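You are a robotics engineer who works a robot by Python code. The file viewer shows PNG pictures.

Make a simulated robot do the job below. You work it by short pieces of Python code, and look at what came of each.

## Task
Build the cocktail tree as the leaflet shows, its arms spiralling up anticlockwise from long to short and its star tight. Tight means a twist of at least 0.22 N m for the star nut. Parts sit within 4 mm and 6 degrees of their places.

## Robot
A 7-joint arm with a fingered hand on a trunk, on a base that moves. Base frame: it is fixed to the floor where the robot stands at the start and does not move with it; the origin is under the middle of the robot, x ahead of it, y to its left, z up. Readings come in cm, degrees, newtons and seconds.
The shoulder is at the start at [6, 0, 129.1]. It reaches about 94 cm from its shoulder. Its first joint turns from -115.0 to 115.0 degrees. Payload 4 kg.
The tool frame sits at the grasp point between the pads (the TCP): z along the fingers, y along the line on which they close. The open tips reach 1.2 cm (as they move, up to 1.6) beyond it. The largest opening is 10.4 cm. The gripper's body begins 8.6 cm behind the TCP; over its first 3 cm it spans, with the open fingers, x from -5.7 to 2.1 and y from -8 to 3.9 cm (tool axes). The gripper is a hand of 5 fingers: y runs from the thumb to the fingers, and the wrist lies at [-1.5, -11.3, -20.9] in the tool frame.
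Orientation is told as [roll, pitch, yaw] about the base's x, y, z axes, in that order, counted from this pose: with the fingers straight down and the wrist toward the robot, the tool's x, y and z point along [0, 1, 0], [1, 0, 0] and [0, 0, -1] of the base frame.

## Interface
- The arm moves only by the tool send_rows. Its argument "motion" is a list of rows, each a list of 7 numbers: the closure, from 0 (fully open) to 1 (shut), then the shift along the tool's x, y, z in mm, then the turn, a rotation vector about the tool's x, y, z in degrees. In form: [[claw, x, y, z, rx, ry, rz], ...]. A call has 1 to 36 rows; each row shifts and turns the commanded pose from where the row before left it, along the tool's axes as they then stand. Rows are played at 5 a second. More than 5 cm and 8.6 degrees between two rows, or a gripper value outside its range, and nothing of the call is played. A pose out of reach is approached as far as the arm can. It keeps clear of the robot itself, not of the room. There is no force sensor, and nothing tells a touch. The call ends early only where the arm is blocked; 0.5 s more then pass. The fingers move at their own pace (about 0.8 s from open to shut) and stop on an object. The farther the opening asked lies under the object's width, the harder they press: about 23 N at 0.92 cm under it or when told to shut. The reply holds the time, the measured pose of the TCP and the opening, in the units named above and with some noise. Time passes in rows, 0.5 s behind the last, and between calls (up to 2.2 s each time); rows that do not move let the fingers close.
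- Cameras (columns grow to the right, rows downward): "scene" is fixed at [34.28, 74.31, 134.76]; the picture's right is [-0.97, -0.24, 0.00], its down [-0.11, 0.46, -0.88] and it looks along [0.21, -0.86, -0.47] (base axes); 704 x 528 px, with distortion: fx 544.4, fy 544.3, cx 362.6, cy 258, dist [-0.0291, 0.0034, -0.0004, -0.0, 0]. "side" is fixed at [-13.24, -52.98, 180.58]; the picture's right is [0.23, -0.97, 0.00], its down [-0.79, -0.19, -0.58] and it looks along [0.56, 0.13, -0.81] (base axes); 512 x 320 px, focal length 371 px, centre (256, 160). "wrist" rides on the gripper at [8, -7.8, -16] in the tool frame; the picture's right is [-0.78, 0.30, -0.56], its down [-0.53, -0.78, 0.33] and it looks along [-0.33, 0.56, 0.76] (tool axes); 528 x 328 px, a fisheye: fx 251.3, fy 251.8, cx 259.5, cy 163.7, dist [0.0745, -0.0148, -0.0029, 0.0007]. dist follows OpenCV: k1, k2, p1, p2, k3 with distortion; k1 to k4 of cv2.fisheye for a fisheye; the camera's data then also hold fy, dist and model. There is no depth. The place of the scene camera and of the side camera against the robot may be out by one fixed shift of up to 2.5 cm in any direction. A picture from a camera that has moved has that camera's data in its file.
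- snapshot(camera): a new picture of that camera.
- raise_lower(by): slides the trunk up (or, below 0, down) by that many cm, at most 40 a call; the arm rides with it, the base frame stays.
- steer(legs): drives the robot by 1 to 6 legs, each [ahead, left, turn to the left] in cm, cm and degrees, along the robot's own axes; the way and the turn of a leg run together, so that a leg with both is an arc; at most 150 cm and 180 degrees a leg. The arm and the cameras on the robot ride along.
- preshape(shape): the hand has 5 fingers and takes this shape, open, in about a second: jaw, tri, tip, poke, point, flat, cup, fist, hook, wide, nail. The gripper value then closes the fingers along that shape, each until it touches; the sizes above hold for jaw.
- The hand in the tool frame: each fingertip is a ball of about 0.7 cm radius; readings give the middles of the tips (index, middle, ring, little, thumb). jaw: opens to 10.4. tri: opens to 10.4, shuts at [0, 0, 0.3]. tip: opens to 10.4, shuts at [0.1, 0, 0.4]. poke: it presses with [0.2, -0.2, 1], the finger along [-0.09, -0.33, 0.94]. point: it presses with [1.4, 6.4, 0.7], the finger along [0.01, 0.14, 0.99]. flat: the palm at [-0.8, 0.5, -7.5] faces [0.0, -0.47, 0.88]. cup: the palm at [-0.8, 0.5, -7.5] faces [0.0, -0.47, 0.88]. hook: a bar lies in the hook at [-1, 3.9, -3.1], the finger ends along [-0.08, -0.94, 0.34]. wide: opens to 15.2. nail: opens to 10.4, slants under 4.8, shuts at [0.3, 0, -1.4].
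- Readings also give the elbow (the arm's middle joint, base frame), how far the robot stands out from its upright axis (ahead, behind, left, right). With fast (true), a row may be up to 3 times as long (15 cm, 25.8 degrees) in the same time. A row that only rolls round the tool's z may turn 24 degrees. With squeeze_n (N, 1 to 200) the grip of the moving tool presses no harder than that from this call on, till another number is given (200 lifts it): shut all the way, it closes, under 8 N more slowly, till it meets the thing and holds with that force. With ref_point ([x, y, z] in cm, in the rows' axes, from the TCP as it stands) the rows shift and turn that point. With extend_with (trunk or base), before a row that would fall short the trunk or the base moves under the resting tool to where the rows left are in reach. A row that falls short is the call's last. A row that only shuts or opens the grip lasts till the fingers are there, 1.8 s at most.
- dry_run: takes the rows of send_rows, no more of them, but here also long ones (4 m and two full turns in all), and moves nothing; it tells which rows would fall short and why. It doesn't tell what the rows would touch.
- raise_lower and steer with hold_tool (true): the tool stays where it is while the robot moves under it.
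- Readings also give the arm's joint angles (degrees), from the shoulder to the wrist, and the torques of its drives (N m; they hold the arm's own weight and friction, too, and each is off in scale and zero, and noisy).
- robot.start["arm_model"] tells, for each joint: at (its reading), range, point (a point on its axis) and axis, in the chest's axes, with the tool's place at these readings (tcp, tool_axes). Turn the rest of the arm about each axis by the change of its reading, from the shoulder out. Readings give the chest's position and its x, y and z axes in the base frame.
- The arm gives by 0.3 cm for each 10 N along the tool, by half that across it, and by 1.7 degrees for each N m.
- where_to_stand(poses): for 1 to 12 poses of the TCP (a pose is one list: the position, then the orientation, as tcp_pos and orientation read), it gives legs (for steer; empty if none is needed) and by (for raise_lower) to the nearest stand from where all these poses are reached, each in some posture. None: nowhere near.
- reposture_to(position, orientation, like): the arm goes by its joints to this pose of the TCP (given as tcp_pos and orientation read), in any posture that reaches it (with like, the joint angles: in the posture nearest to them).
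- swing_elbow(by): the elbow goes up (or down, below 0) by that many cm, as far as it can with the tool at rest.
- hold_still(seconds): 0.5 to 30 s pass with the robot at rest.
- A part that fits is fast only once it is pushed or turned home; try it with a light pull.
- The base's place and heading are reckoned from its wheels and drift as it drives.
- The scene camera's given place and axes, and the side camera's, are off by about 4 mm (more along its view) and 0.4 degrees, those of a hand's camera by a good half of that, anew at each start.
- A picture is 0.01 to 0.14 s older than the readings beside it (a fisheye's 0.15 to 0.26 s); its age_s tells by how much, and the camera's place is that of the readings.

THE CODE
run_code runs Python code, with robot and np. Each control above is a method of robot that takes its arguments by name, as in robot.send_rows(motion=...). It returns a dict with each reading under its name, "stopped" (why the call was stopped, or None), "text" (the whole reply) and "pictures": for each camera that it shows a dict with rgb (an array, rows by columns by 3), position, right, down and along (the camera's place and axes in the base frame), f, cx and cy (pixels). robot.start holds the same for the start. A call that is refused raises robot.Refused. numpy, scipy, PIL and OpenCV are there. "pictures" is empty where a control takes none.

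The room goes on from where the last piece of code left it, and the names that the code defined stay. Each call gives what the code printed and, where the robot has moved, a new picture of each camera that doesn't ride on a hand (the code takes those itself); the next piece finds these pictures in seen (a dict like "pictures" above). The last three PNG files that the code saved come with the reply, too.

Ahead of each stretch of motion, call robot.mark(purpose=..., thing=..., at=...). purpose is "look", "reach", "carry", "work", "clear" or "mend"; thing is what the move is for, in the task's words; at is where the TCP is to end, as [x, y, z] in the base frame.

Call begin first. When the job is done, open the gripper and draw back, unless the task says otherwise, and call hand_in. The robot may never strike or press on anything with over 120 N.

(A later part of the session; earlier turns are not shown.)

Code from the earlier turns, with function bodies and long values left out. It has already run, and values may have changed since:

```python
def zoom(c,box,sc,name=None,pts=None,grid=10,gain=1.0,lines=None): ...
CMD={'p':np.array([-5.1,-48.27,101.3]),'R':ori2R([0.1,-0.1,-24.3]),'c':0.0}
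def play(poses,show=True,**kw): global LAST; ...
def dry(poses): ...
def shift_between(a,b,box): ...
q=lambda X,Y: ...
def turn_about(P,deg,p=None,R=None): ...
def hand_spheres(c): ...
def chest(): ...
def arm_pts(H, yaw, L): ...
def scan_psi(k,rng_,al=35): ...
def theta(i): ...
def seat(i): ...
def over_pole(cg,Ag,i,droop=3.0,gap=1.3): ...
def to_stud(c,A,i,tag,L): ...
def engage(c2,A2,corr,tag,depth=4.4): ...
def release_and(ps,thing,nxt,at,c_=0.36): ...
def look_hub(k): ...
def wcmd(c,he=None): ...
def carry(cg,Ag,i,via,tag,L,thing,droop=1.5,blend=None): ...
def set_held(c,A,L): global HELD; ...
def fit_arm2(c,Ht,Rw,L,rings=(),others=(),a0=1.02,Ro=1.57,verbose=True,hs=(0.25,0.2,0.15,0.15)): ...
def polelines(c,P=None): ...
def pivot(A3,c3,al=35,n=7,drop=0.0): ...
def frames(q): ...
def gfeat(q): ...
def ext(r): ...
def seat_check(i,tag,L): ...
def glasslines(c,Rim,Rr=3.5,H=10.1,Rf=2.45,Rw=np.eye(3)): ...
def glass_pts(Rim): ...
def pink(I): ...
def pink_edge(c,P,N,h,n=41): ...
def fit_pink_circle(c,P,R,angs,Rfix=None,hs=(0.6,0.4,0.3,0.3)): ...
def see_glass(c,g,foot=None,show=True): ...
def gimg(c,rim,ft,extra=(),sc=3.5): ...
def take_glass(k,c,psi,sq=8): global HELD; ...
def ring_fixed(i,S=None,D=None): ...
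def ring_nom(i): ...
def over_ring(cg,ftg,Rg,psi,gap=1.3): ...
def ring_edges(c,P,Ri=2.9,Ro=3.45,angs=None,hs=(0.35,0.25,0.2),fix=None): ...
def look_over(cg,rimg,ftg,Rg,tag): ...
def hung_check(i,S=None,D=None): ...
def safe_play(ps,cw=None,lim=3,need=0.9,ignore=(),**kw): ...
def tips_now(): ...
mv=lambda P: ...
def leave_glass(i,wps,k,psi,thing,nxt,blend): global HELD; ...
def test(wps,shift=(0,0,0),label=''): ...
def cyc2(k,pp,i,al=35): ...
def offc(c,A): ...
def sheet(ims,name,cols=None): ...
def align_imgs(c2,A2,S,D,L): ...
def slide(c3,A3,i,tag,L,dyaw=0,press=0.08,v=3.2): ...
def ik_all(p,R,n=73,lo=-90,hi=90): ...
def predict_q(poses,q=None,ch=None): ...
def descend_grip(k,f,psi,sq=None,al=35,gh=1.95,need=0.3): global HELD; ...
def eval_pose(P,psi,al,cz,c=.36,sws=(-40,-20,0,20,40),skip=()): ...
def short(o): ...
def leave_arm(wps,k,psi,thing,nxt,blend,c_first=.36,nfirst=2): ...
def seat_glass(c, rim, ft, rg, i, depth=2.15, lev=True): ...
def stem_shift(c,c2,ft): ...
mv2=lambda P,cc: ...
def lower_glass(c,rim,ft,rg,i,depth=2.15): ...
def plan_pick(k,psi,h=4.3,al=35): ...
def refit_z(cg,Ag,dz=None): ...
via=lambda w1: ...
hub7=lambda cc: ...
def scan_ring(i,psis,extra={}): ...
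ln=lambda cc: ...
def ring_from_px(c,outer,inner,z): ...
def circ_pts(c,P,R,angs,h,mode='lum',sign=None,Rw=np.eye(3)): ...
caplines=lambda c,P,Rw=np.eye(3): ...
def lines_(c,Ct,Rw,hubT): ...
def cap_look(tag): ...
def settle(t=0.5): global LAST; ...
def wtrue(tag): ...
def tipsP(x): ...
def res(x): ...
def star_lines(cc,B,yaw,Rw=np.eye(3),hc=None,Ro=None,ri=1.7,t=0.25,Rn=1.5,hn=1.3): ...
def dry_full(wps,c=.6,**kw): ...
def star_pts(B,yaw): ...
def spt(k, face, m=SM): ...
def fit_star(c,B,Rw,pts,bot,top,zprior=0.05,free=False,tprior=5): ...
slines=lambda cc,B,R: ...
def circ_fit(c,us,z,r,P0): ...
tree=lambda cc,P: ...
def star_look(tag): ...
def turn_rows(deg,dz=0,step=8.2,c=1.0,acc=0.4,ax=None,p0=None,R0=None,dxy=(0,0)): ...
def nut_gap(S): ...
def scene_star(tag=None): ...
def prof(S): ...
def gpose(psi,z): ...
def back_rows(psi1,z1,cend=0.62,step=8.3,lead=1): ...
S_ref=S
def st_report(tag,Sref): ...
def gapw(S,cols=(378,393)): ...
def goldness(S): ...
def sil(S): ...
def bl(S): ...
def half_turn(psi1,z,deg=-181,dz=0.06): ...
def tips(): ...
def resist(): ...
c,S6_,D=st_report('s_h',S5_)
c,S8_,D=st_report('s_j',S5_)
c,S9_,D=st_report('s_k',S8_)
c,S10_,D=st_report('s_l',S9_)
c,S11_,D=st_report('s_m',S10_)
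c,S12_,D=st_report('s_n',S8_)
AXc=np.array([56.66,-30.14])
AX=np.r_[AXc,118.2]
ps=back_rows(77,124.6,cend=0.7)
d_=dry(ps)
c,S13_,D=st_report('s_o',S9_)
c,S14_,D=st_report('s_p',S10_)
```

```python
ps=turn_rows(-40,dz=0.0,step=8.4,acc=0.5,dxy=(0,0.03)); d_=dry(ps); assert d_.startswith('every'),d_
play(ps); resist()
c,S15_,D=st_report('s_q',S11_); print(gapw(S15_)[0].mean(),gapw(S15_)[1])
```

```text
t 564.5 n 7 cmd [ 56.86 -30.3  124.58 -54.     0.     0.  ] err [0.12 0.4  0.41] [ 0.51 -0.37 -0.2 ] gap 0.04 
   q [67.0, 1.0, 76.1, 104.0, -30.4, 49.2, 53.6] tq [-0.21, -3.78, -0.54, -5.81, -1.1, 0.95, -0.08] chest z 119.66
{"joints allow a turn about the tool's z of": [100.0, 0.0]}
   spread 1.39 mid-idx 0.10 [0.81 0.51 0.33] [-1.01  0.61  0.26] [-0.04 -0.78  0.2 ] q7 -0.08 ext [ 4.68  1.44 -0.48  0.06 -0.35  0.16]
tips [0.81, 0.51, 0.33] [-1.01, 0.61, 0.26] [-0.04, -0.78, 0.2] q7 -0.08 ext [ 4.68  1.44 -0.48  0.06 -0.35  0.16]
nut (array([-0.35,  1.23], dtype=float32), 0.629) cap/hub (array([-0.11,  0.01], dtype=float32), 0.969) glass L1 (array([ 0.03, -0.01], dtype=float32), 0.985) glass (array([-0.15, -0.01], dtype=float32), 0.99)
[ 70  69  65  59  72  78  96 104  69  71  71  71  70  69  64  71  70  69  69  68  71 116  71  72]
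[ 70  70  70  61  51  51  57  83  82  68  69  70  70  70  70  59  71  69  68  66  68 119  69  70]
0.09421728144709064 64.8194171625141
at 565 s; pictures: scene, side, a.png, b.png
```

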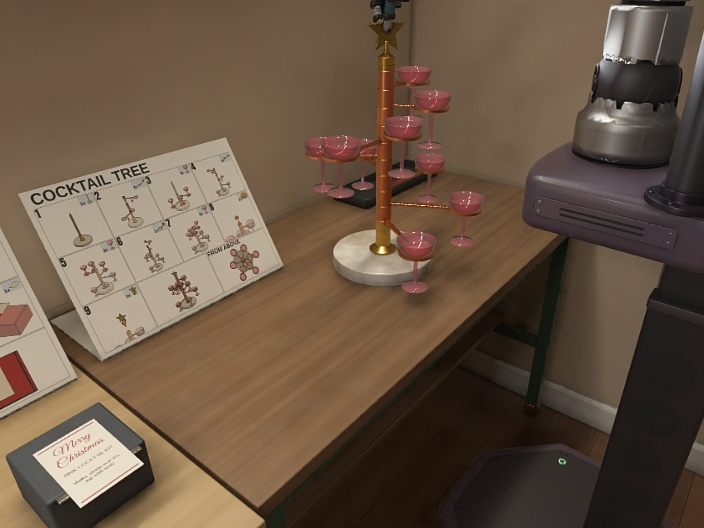

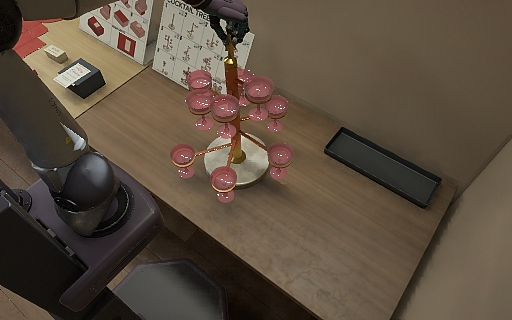

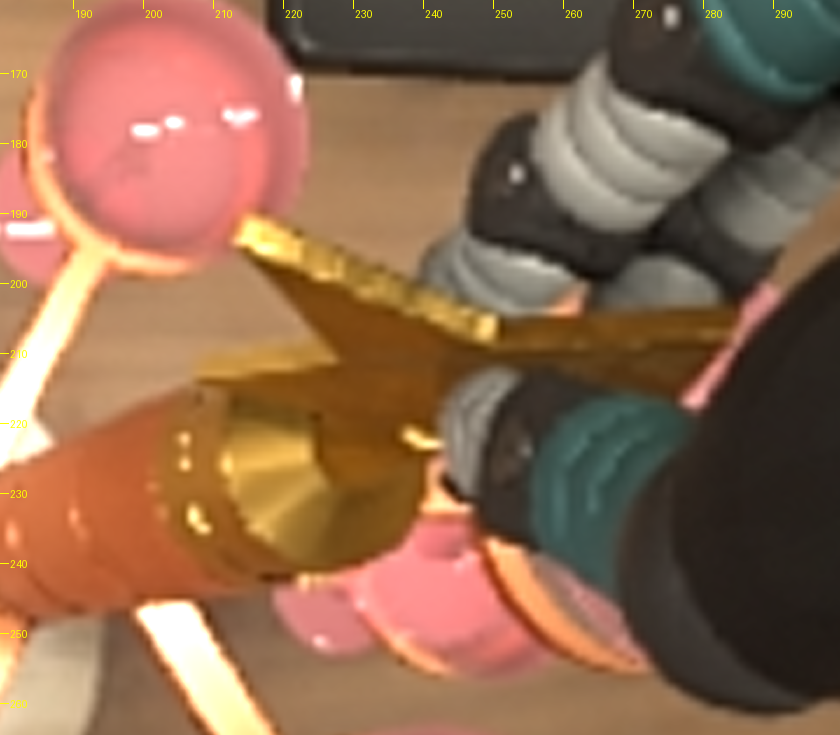

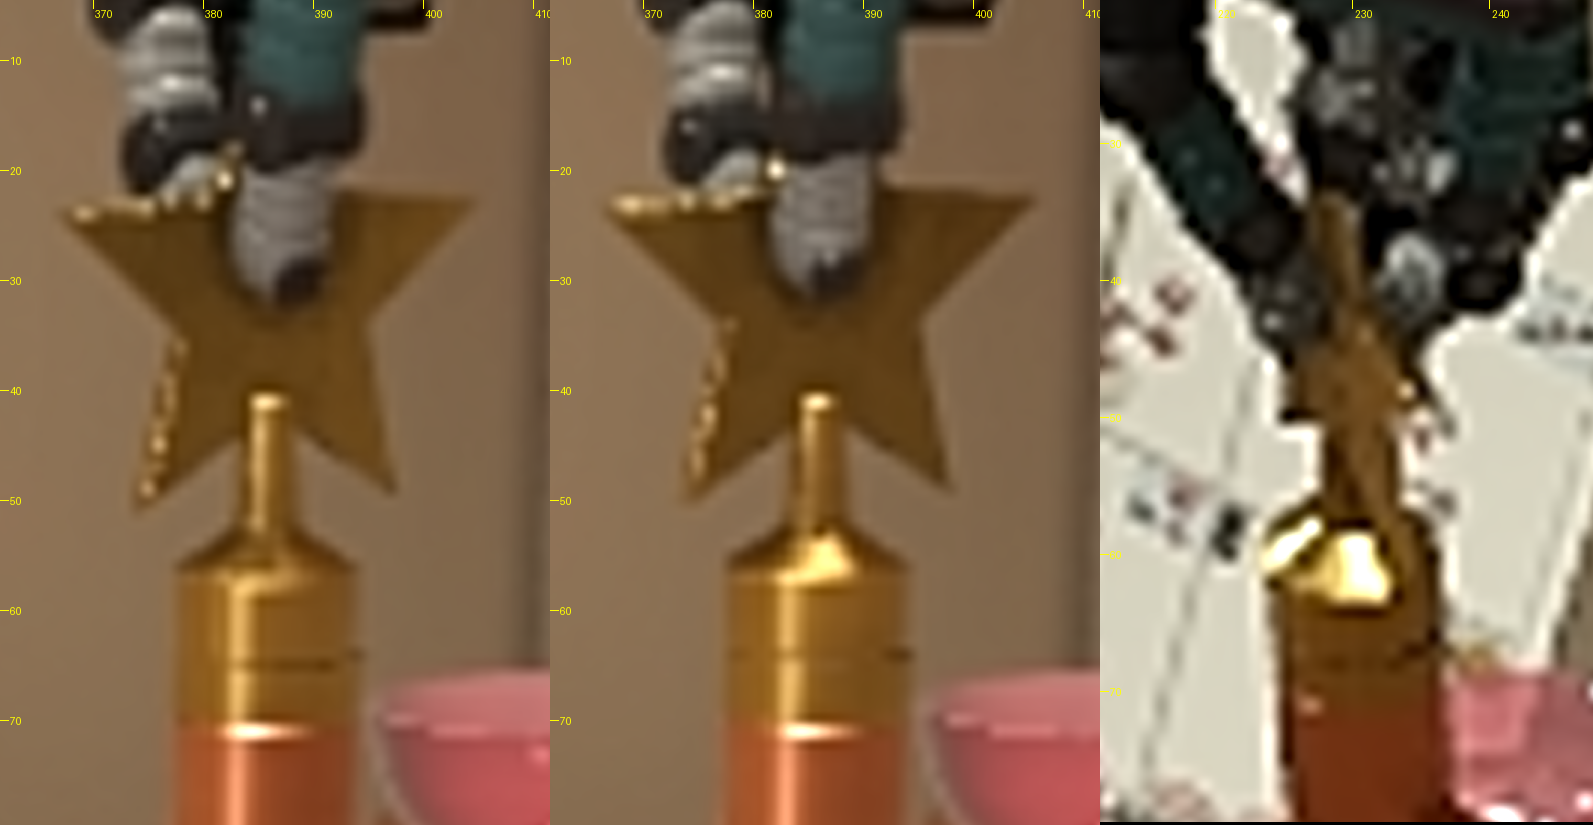

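```python
BX={'G1':(395,228,440,296),'G2':(445,188,488,250),'G3':(413,152,449,206),'G9':(395,62,436,90),'G8':(413,88,454,112),'G7':(382,113,424,142),'G5/6':(302,132,364,168),'base':(330,232,398,286),'hub9':(374,72,394,88),'cap':(374,66,396,72)}
def drift(Sa,Sb):
    for k,b in BX.items():
        s=shift_between(Sa,Sb,b); print(k,s if s is None else (s[0].tolist(),s[1]),end='; ')
    print()
drift(S_ref,S12_); drift(S_ref,S13_); drift(S_ref,S14_); drift(S_ref,S15_)
sheet([zoom(s_,(372,48,398,76),17,gain=1.6) for s_ in (S12_,S13_,S14_,S15_)],'a.png')
```

```text
G1 ([-0.07999999821186066, -0.0], 0.992); G2 ([0.029999999329447746, 0.009999999776482582], 0.985); G3 ([0.18000000715255737, -0.17000000178813934], 0.966); G9 ([-0.019999999552965164, 0.12999999523162842], 0.954); G8 ([0.019999999552965164, 0.09000000357627869], 0.979); G7 ([0.009999999776482582, 0.09000000357627869], 0.973); G5/6 ([-0.09000000357627869, 0.09000000357627869], 0.947); base ([0.029999999329447746, -0.03999999910593033], 0.998); hub9 ([0.019999999552965164, 0.33000001311302185], 0.996); cap ([0.029999999329447746, -0.03999999910593033], 0.996); 
G1 ([-0.10000000149011612, 0.029999999329447746], 0.979); G2 ([0.029999999329447746, 0.07000000029802322], 0.94); G3 ([-0.09000000357627869, -0.14000000059604645], 0.953); G9 ([-0.09000000357627869, 0.1899999976158142], 0.944); G8 ([0.03999999910593033, 0.12999999523162842], 0.957); G7 ([-0.009999999776482582, 0.07999999821186066], 0.958); G5/6 ([-0.15000000596046448, 0.10000000149011612], 0.938); base ([0.029999999329447746, -0.11999999731779099], 0.987); hub9 ([0.009999999776482582, 0.28999999165534973], 0.939); cap ([-0.03999999910593033, -0.0], 0.994); 
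G1 ([-0.15000000596046448, -0.029999999329447746], 0.977); G2 ([0.05000000074505806, -0.019999999552965164], 0.962); G3 ([0.23000000417232513, -0.28999999165534973], 0.952); G9 ([-0.05000000074505806, 0.20000000298023224], 0.902); G8 ([-0.029999999329447746, 0.23999999463558197], 0.936); G7 ([0.10000000149011612, 0.10999999940395355], 0.93); G5/6 ([-0.10000000149011612, 0.07000000029802322], 0.951); base ([0.05000000074505806, -0.10999999940395355], 0.985); hub9 ([0.019999999552965164, 0.20999999344348907], 0.98); cap ([-0.18000000715255737, -0.25999999046325684], 0.938); 
G1 ([-0.2199999988079071, -0.029999999329447746], 0.973); G2 ([0.03999999910593033, 0.009999999776482582], 0.966); G3 ([0.20999999344348907, -0.27000001072883606], 0.945); G9 ([-0.029999999329447746, 0.2199999988079071], 0.901); G8 ([-0.009999999776482582, 0.17000000178813934], 0.94); G7 ([0.15000000596046448, 0.14000000059604645], 0.932); G5/6 ([-0.07999999821186066, 0.03999999910593033], 0.949); base ([0.05999999865889549, -0.10000000149011612], 0.987); hub9 ([-0.0, 0.7400000095367432], 0.996); cap ([-0.15000000596046448, 0.009999999776482582], 0.988);
at 565 s; pictures: a.png
```

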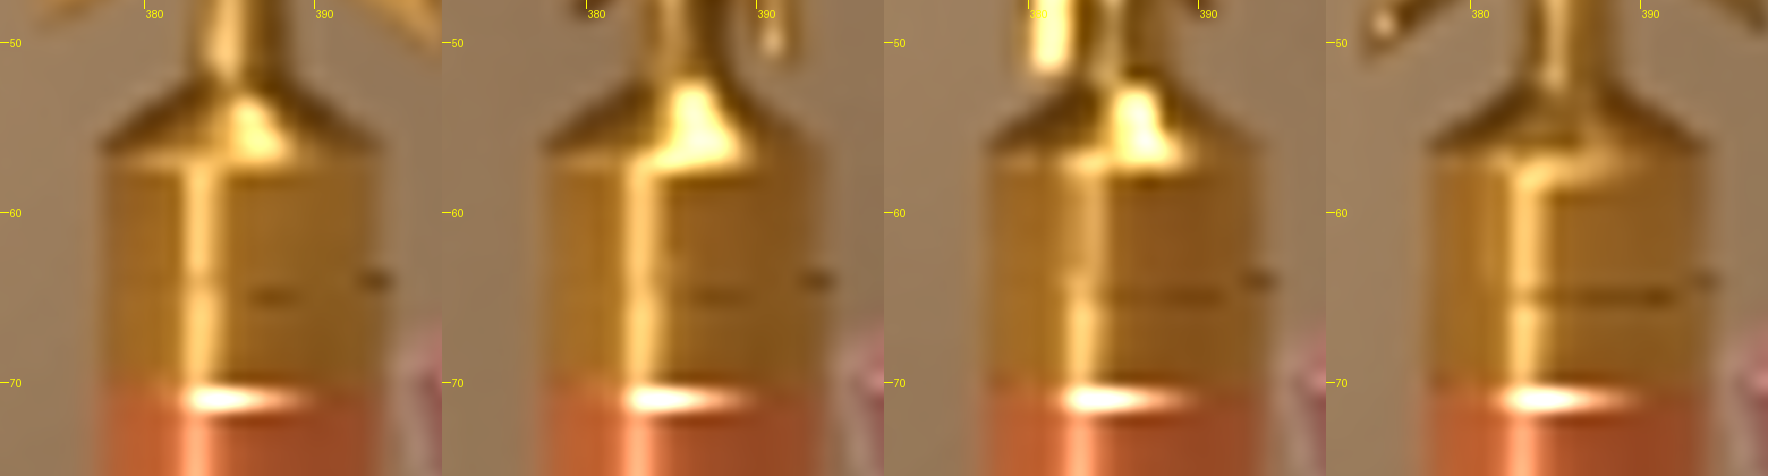

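```python
def drift(Sa,Sb):
    for k,b in BX.items():
        s=shift_between(Sa,Sb,b); print(k,s if s is None else '%.2f,%.2f'%tuple(s[0]),end='; ')
    print()
ps=turn_rows(-42,dz=0.0,step=8.4,acc=0.5,dxy=(0.03,0.0)); d_=dry(ps); assert d_.startswith('every'),d_
play(ps); resist()
c,S16_,D=st_report('s_r',S12_); drift(S_ref,S16_)
```

```text
t 566.3 n 7 cmd [ 56.73 -30.39 124.58 -96.     0.     0.  ] err [0.04 0.33 0.44] [ 0.07 -0.31  0.1 ] gap 0.02 
   q [34.3, 19.2, 62.4, 92.4, -53.3, 87.9, 106.2] tq [-2.02, -14.16, 2.35, -5.43, -0.55, 1.5, 0.01] chest z 119.69
{"joints allow a turn about the tool's z of": [60.0, -40.0]}
   spread 1.44 mid-idx 0.34 [1.07 0.17 0.4 ] [-0.94  0.51  0.32] [-0.07 -0.93  0.29] q7 0.01 ext [ 3.28 -1.62 -1.71  0.15 -0.35  0.22]
tips [1.07, 0.17, 0.4] [-0.94, 0.51, 0.32] [-0.07, -0.93, 0.29] q7 0.01 ext [ 3.28 -1.62 -1.71  0.15 -0.35  0.22]
nut (array([-0.2 ,  1.01], dtype=float32), 0.679) cap/hub (array([-0.1 ,  0.02], dtype=float32), 0.971) glass L1 (array([ 0.02, -0.03], dtype=float32), 0.984) glass (array([-0.19, -0.01], dtype=float32), 0.986)
[ 75  74  67  59  65  71  84  91  69  68  69  69  69  69  67  67  71  69  69  67  69 115  70  71]
[ 68  68  68  61  51  50  55  85  87  69  71  71  71  71  71  61  70  69  68  66  68 116  69  69]
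G1 -0.25,-0.01; G2 0.06,-0.01; G3 0.22,-0.31; G9 0.08,0.25; G8 0.05,0.23; G7 0.12,0.13; G5/6 -0.04,0.02; base 0.04,-0.07; hub9 0.01,0.70; cap -0.15,-0.01;
at 566 s; pictures: scene, side, a.png, b.png
```

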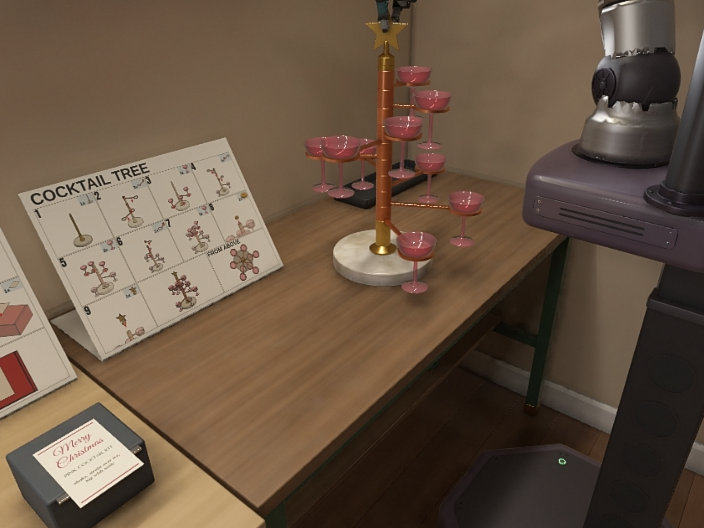

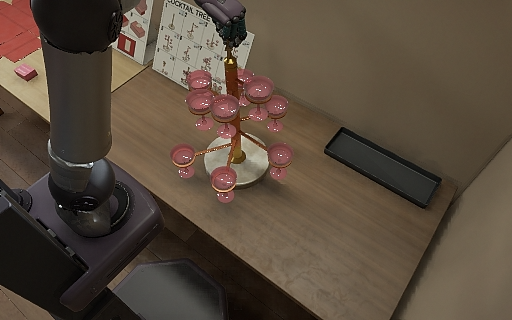

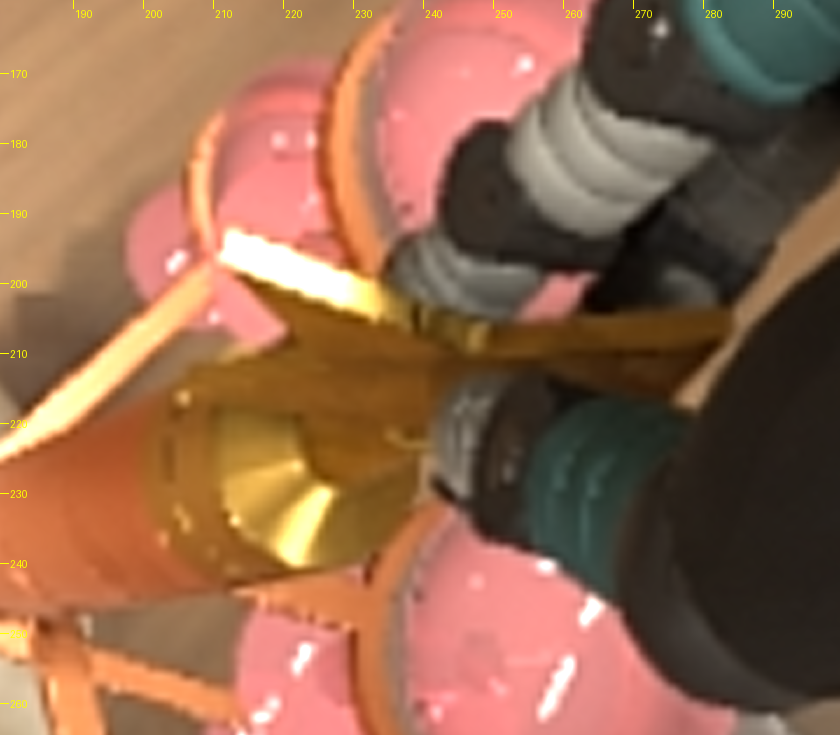

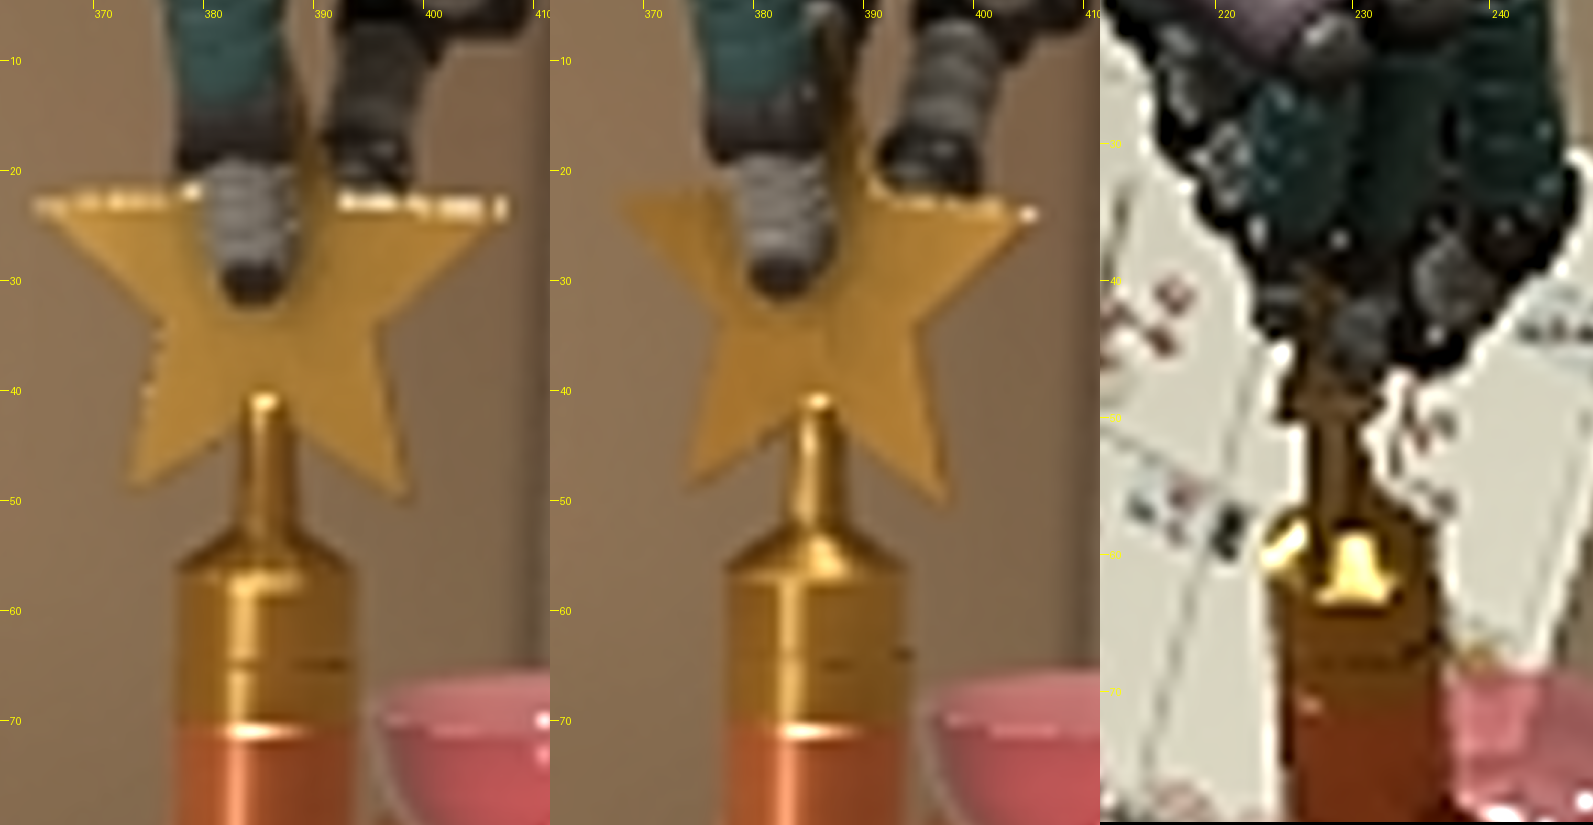

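```python
ps=turn_rows(-30,dz=0.0,step=7,acc=0.5); d_=dry(ps); assert d_.startswith('every'),d_
play(ps); resist()
c,S17_,D=st_report('s_s',S16_); drift(S_ref,S17_)
```

```text
t 568.0 n 6 cmd [  56.6   -30.39  124.58 -126.      0.      0.  ] err [0.05 0.21 0.33] [ 0.26 -0.32 -0.3 ] gap 0.02 
   q [21.6, 27.4, 52.6, 80.7, -49.1, 106.9, 130.5] tq [-2.39, -18.53, 2.65, -4.87, 0.16, 1.9, -0.05] chest z 119.71
{"joints allow a turn about the tool's z of": [30.0, -240.0]}
   spread 1.27 mid-idx 0.14 [0.83 0.3  0.45] [-1.03  0.44  0.15] [-0.03 -0.83  0.29] q7 -0.05 ext [ 3.49 -2.37 -1.82 -0.11 -0.36  0.18]
tips [0.83, 0.3, 0.45] [-1.03, 0.44, 0.15] [-0.03, -0.83, 0.29] q7 -0.05 ext [ 3.49 -2.37 -1.82 -0.11 -0.36  0.18]
nut None cap/hub (array([-0.06,  0.01], dtype=float32), 0.993) glass L1 (array([-0.02,  0.01], dtype=float32), 0.997) glass (array([-0.05,  0.01], dtype=float32), 0.996)
[ 68  68  68  61  51  50  55  85  87  69  71  71  71  71  71  61  70  69  68  66  68 116  69  69]
[ 76  70  68  74  77  76  86  97  75  66  68  69  69  70  70  62  71  69  68  66  67 108  68  68]
G1 -0.28,0.03; G2 0.04,-0.01; G3 0.23,-0.32; G9 0.05,0.20; G8 0.04,0.24; G7 0.14,0.15; G5/6 -0.07,-0.02; base -0.02,0.00; hub9 0.02,0.82; cap -0.28,-0.09;
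at 568 s; pictures: scene, side, a.png, b.png
```

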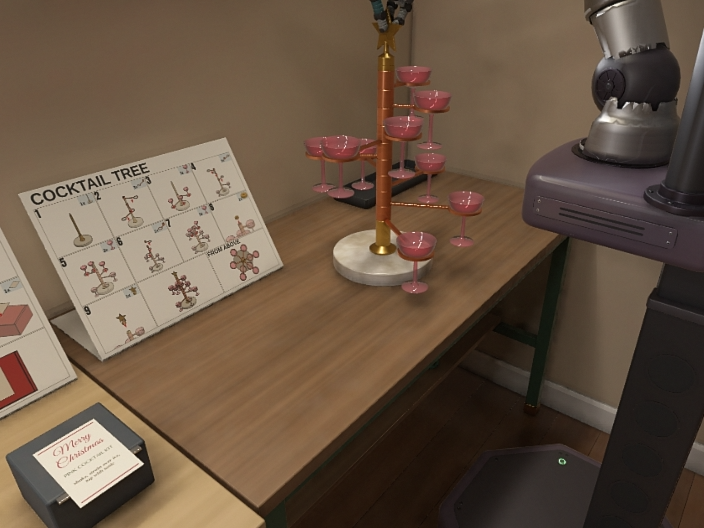

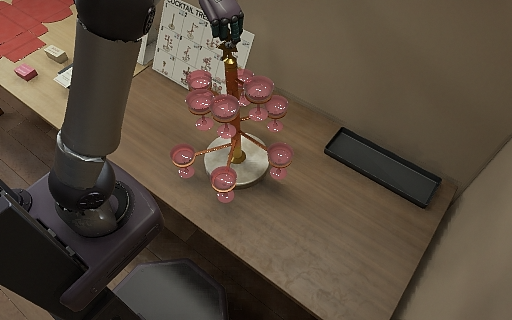

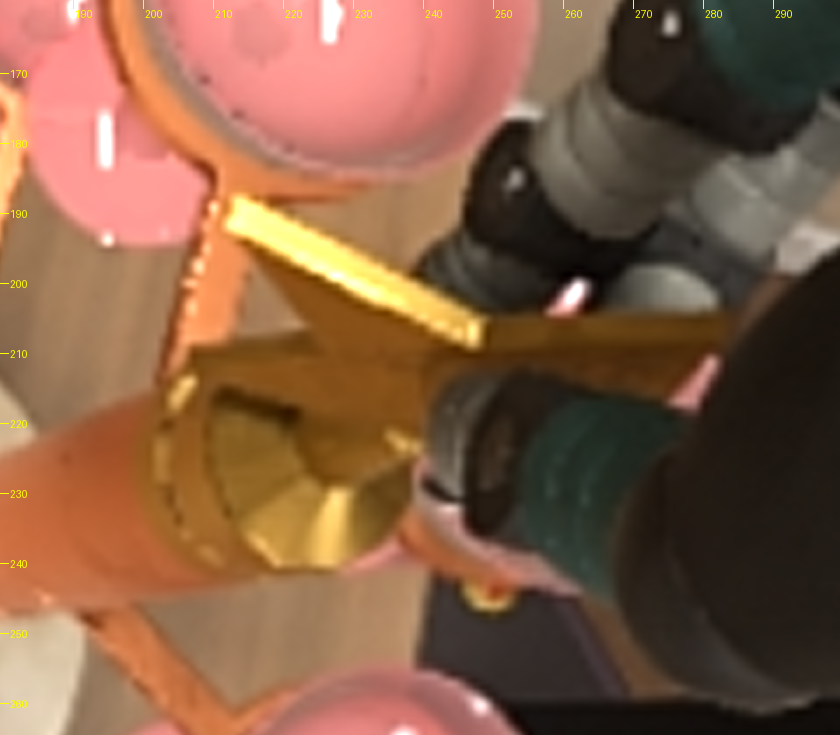

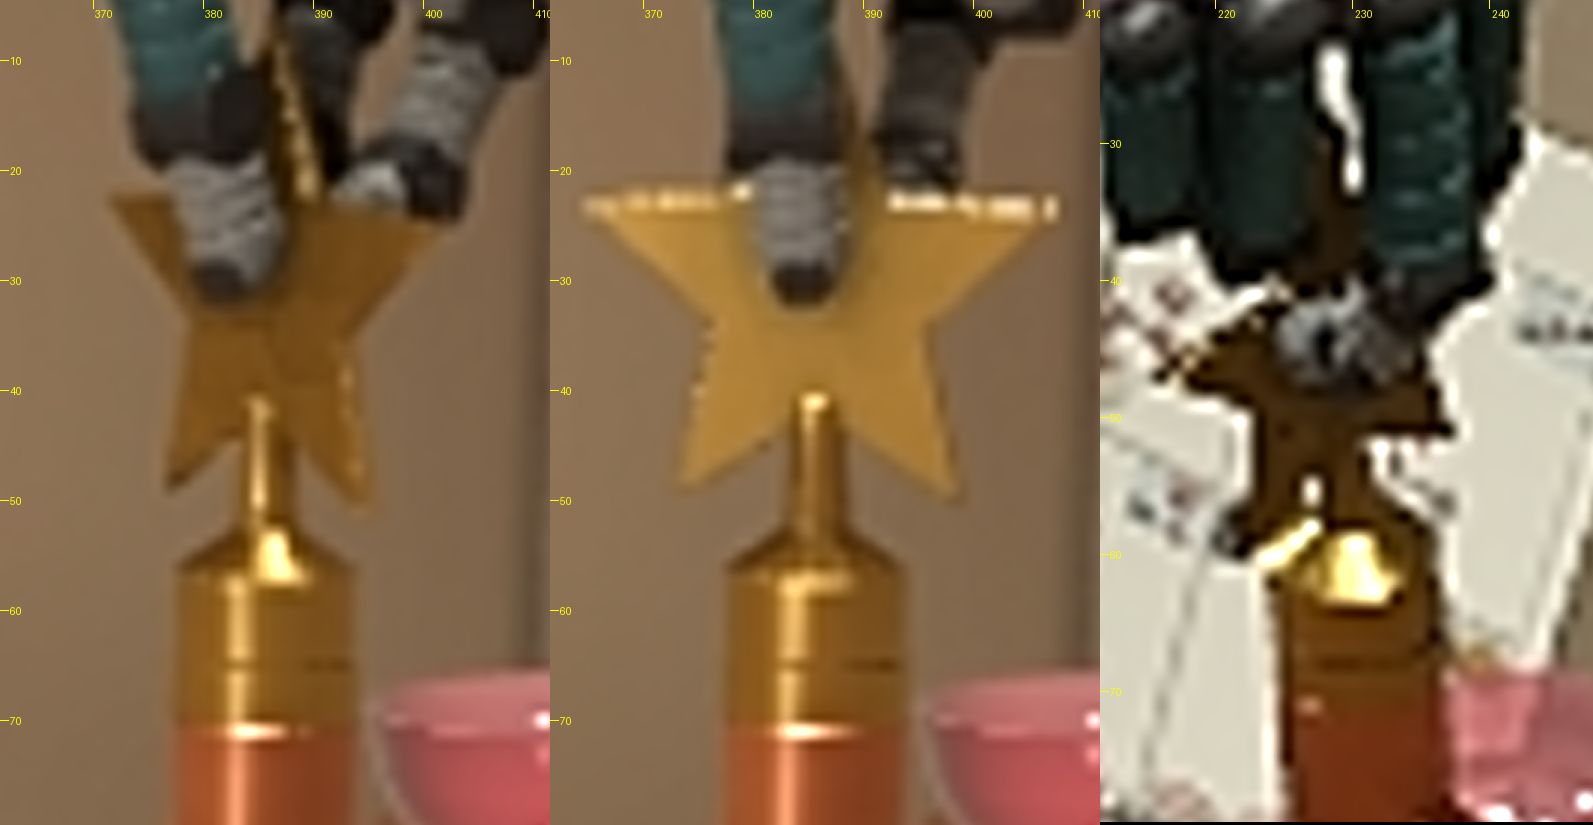

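```python
AXc=np.array([56.72,-30.14]); AX=np.r_[AXc,118.2]
ps=back_rows(56,124.5,cend=0.7); d_=dry(ps); assert d_.startswith('every'),d_
robot.mark(purpose='reach',thing='star nut',at=[float(x) for x in ps[-1][0]])
play(ps)
robot.mark(purpose='work',thing='star nut',at=[float(x) for x in turn_about(AX,-120)[0]])
play([(CMD['p'],CMD['R'],1.0)]*2+turn_rows(-46,dz=0.01,step=8.4,acc=0.5)); resist()
c,S18_,D=st_report('s_t',S6_); drift(S_ref,S18_)
```

```text
t 578.7 n 26 cmd [ 56.83 -29.89 124.5   56.     0.     0.  ] err [-0.08  0.34  0.51] [ 0.33  0.14 -0.1 ] gap 3.38 
   q [55.9, 27.7, 60.5, 83.9, 13.3, 75.2, -82.8] tq [-1.89, -15.84, 3.61, -5.87, 1.07, -0.06, 0.15] chest z 119.71
{"joints allow a turn about the tool's z of": [210.0, -60.0]}
t 582.3 n 9 cmd [ 56.98 -30.04 124.49  10.     0.     0.  ] err [-0.13  0.32  0.43] [ 0.21 -0.06 -0.4 ] gap 0.0 
   q [61.4, 6.6, 54.8, 100.3, 24.7, 49.9, -53.5] tq [-0.38, -8.13, 0.08, -7.31, 0.35, -1.14, 0.02] chest z 119.67
{"joints allow a turn about the tool's z of": [160.0, -110.0]}
   spread 1.49 mid-idx 0.39 [1.18 0.2  0.38] [-0.87  0.59  0.44] [-0.08 -0.9   0.31] q7 0.02 ext [-1.89  4.03  1.67 -0.24 -0.07 -0.16]
tips [1.18, 0.2, 0.38] [-0.87, 0.59, 0.44] [-0.08, -0.9, 0.31] q7 0.02 ext [-1.89  4.03  1.67 -0.24 -0.07 -0.16]
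nut (array([-0.05,  0.96], dtype=float32), 0.961) cap/hub (array([-0.16,  0.11], dtype=float32), 0.935) glass L1 (array([ 0.03, -0.01], dtype=float32), 0.977) glass (array([-0.24,  0.  ], dtype=float32), 0.974)
[ 83  78  74  81  82  91 106  81  63  66  67  68  69  70  46  66  70  69  68  67  70 116  70  70]
[ 74  74  71  76  81  83  91 105  80  62  64  64  65  65  66  60  71  70  69  68  69 106  74  69]
G1 -0.29,0.02; G2 0.05,-0.00; G3 0.23,-0.36; G9 0.08,0.28; G8 -0.11,0.35; G7 0.10,0.10; G5/6 0.06,-0.15; base 0.04,-0.11; hub9 -0.05,1.50; cap -0.40,-0.28;
at 582 s; pictures: scene, side, a.png, b.png
```

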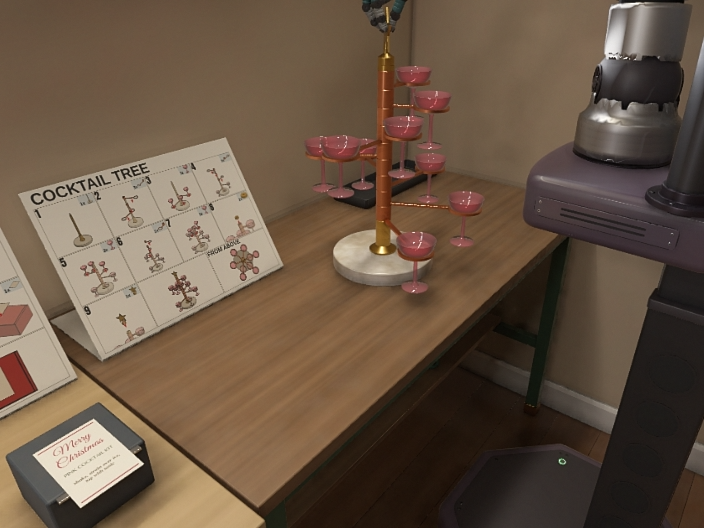

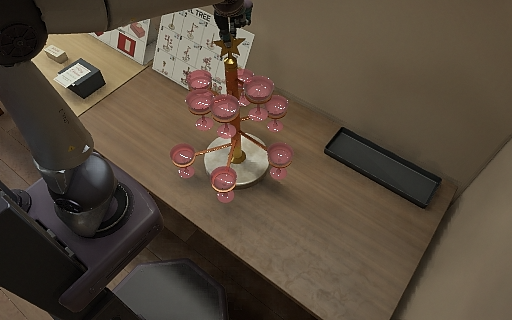

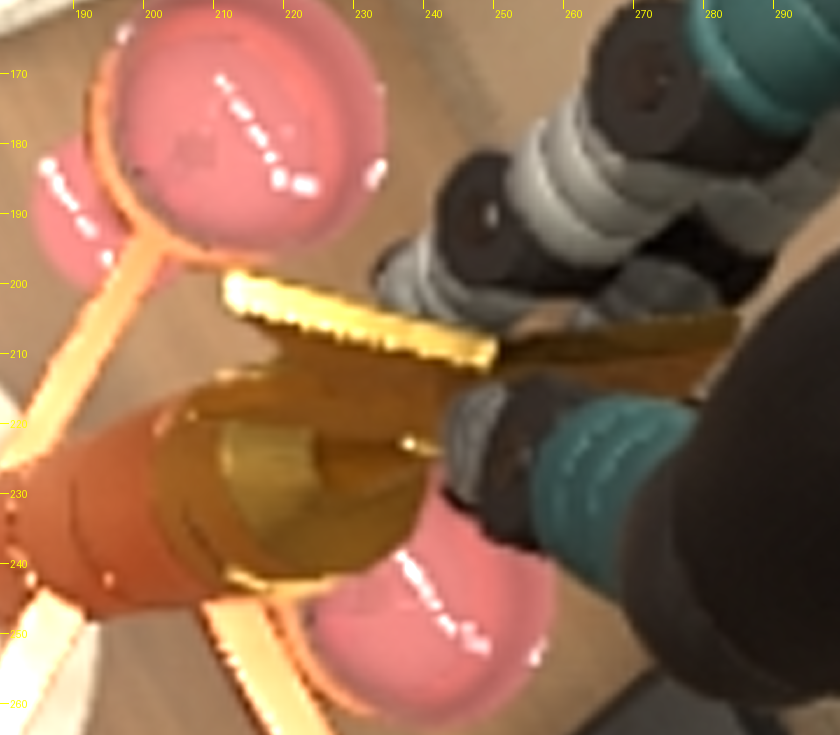

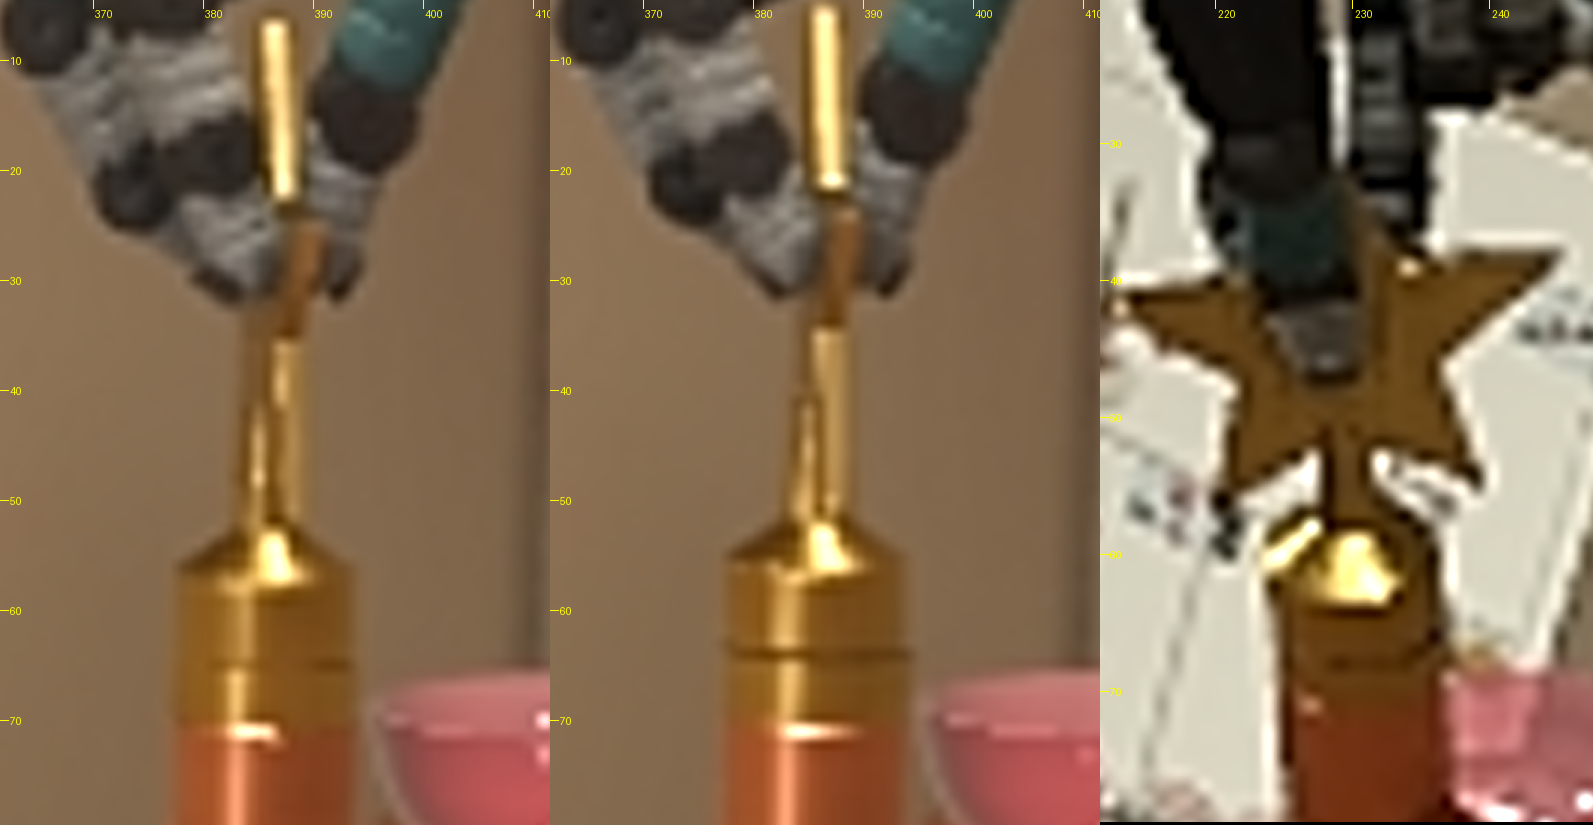

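```python
ps=turn_rows(-30,dz=0.0,step=7,acc=0.5,dxy=(0,0.04)); d_=dry(ps); assert d_.startswith('every'),d_
play(ps); resist()
c,S19_,D=st_report('s_u',S18_); drift(S_ref,S19_)
```

```text
t 584.2 n 6 cmd [ 56.99 -30.15 124.49 -20.     0.     0.  ] err [-0.07  0.33  0.5 ] [ 0.44 -0.27 -0.1 ] gap 0.0 
   q [57.8, -2.0, 53.7, 105.6, 10.6, 39.1, -13.6] tq [-1.23, -5.39, 0.35, -5.31, -0.2, -0.4, 0.08] chest z 119.68
{"joints allow a turn about the tool's z of": [130.0, -140.0]}
   spread 1.47 mid-idx 0.20 [0.54 0.32 0.41] [-0.51  0.52  0.32] [ 0.   -0.95  0.33] q7 0.08 ext [-1.01  0.76  4.57  0.09 -0.37  0.11]
tips [0.54, 0.32, 0.41] [-0.51, 0.52, 0.32] [0.0, -0.95, 0.33] q7 0.08 ext [-1.01  0.76  4.57  0.09 -0.37  0.11]
nut (array([-0.02,  0.19], dtype=float32), 0.932) cap/hub (array([0.01, 0.24], dtype=float32), 0.958) glass L1 (array([0.  , 0.01], dtype=float32), 0.99) glass (array([-0.09,  0.02], dtype=float32), 0.991)
[ 74  74  71  76  81  83  91 105  80  62  64  64  65  65  66  60  71  70  69  68  69 106  74  69]
[ 74  76  74  72  75  76  83 104  86  66  68  69  70  71  72  64  70  70  69  68  68 104  82  69]
G1 -0.34,0.03; G2 0.04,0.01; G3 0.21,-0.37; G9 0.32,0.25; G8 -0.10,0.31; G7 0.11,0.10; G5/6 0.06,-0.18; base 0.07,-0.10; hub9 0.01,0.92; cap -0.38,-0.22;
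at 584 s; pictures: scene, side, a.png, b.png
```

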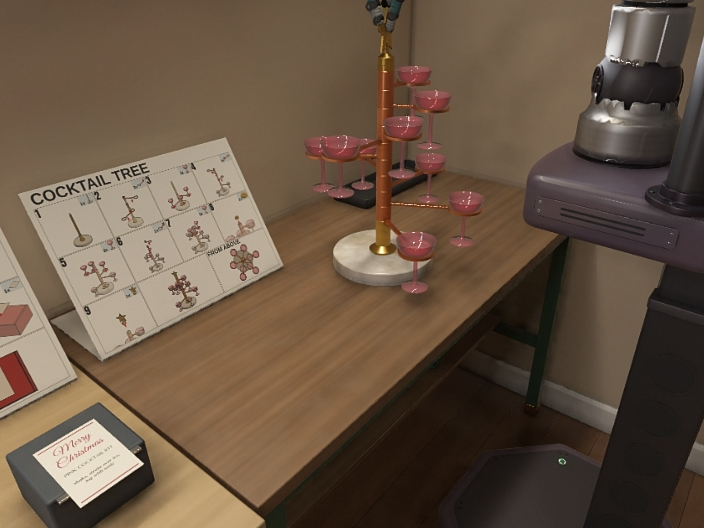

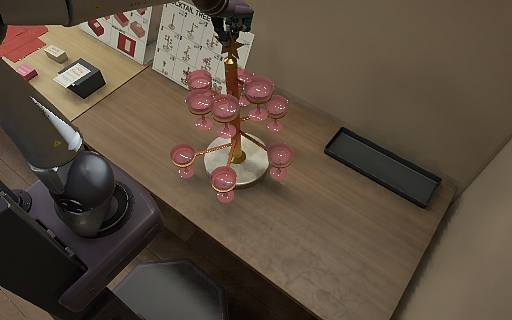

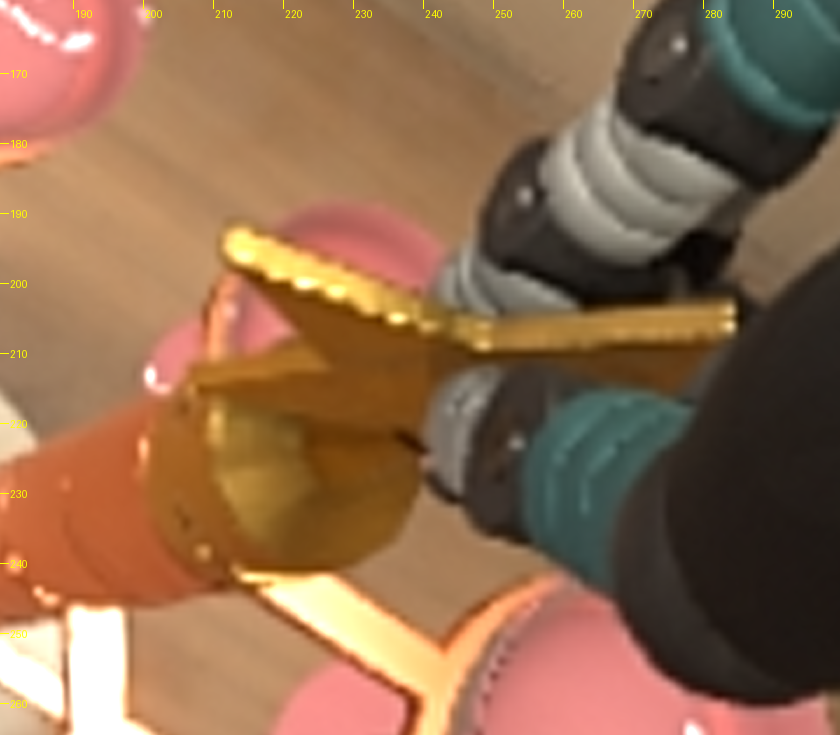

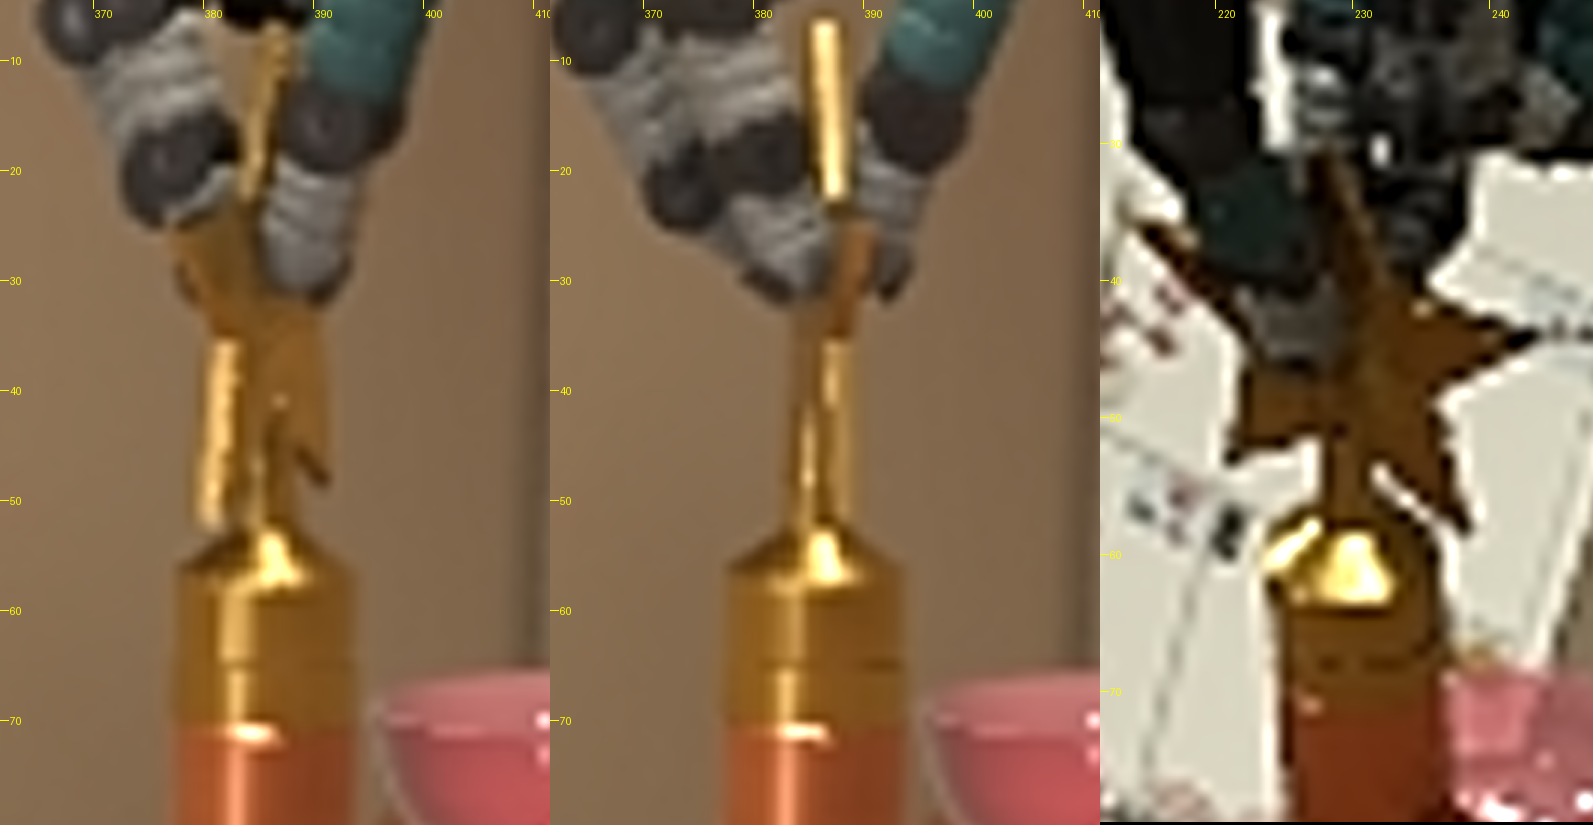

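```python
ps=turn_rows(-45,dz=0.01,step=8.4,acc=0.5,dxy=(0.02,0.02)); d_=dry(ps); assert d_.startswith('every'),d_
play(ps); resist()
c,S20_,D=st_report('s_v',S15_); drift(S_ref,S20_)
```

```text
t 586.1 n 7 cmd [ 56.93 -30.32 124.48 -65.     0.     0.  ] err [-0.17  0.16  0.39] [ 0.18 -0.14 -0.1 ] gap 0.0 
   q [54.9, 7.0, 71.0, 101.9, -42.8, 59.9, 72.6] tq [-2.16, -5.27, 1.16, -5.48, -0.57, 0.22, 0.05] chest z 119.75
{"joints allow a turn about the tool's z of": [90.0, -180.0]}
   spread 1.41 mid-idx 0.23 [1.27 0.32 0.35] [-1.02  0.55  0.35] [ 0.16 -0.86  0.31] q7 0.05 ext [-2.15  0.79  4.01  0.03 -0.57  0.21]
tips [1.27, 0.32, 0.35] [-1.02, 0.55, 0.35] [0.16, -0.86, 0.31] q7 0.05 ext [-2.15  0.79  4.01  0.03 -0.57  0.21]
nut (array([-0.05,  0.29], dtype=float32), 0.847) cap/hub (array([-0.01,  0.1 ], dtype=float32), 0.877) glass L1 (array([-0.  , -0.01], dtype=float32), 0.996) glass (array([-0.17,  0.06], dtype=float32), 0.984)
[ 70  70  70  61  51  51  57  83  82  68  69  70  70  70  70  59  71  69  68  66  68 119  69  70]
[ 74  75  73  64  51  46  49  81  87  63  65  66  66  67  67  64  71  70  70  68  68 104  86  69]
G1 -0.33,0.03; G2 0.05,0.01; G3 0.21,-0.37; G9 0.35,0.19; G8 0.06,0.22; G7 0.22,0.13; G5/6 0.11,-0.25; base 0.08,-0.07; hub9 -0.00,0.87; cap -0.35,-0.10;
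at 586 s; pictures: scene, side, a.png, b.png
```

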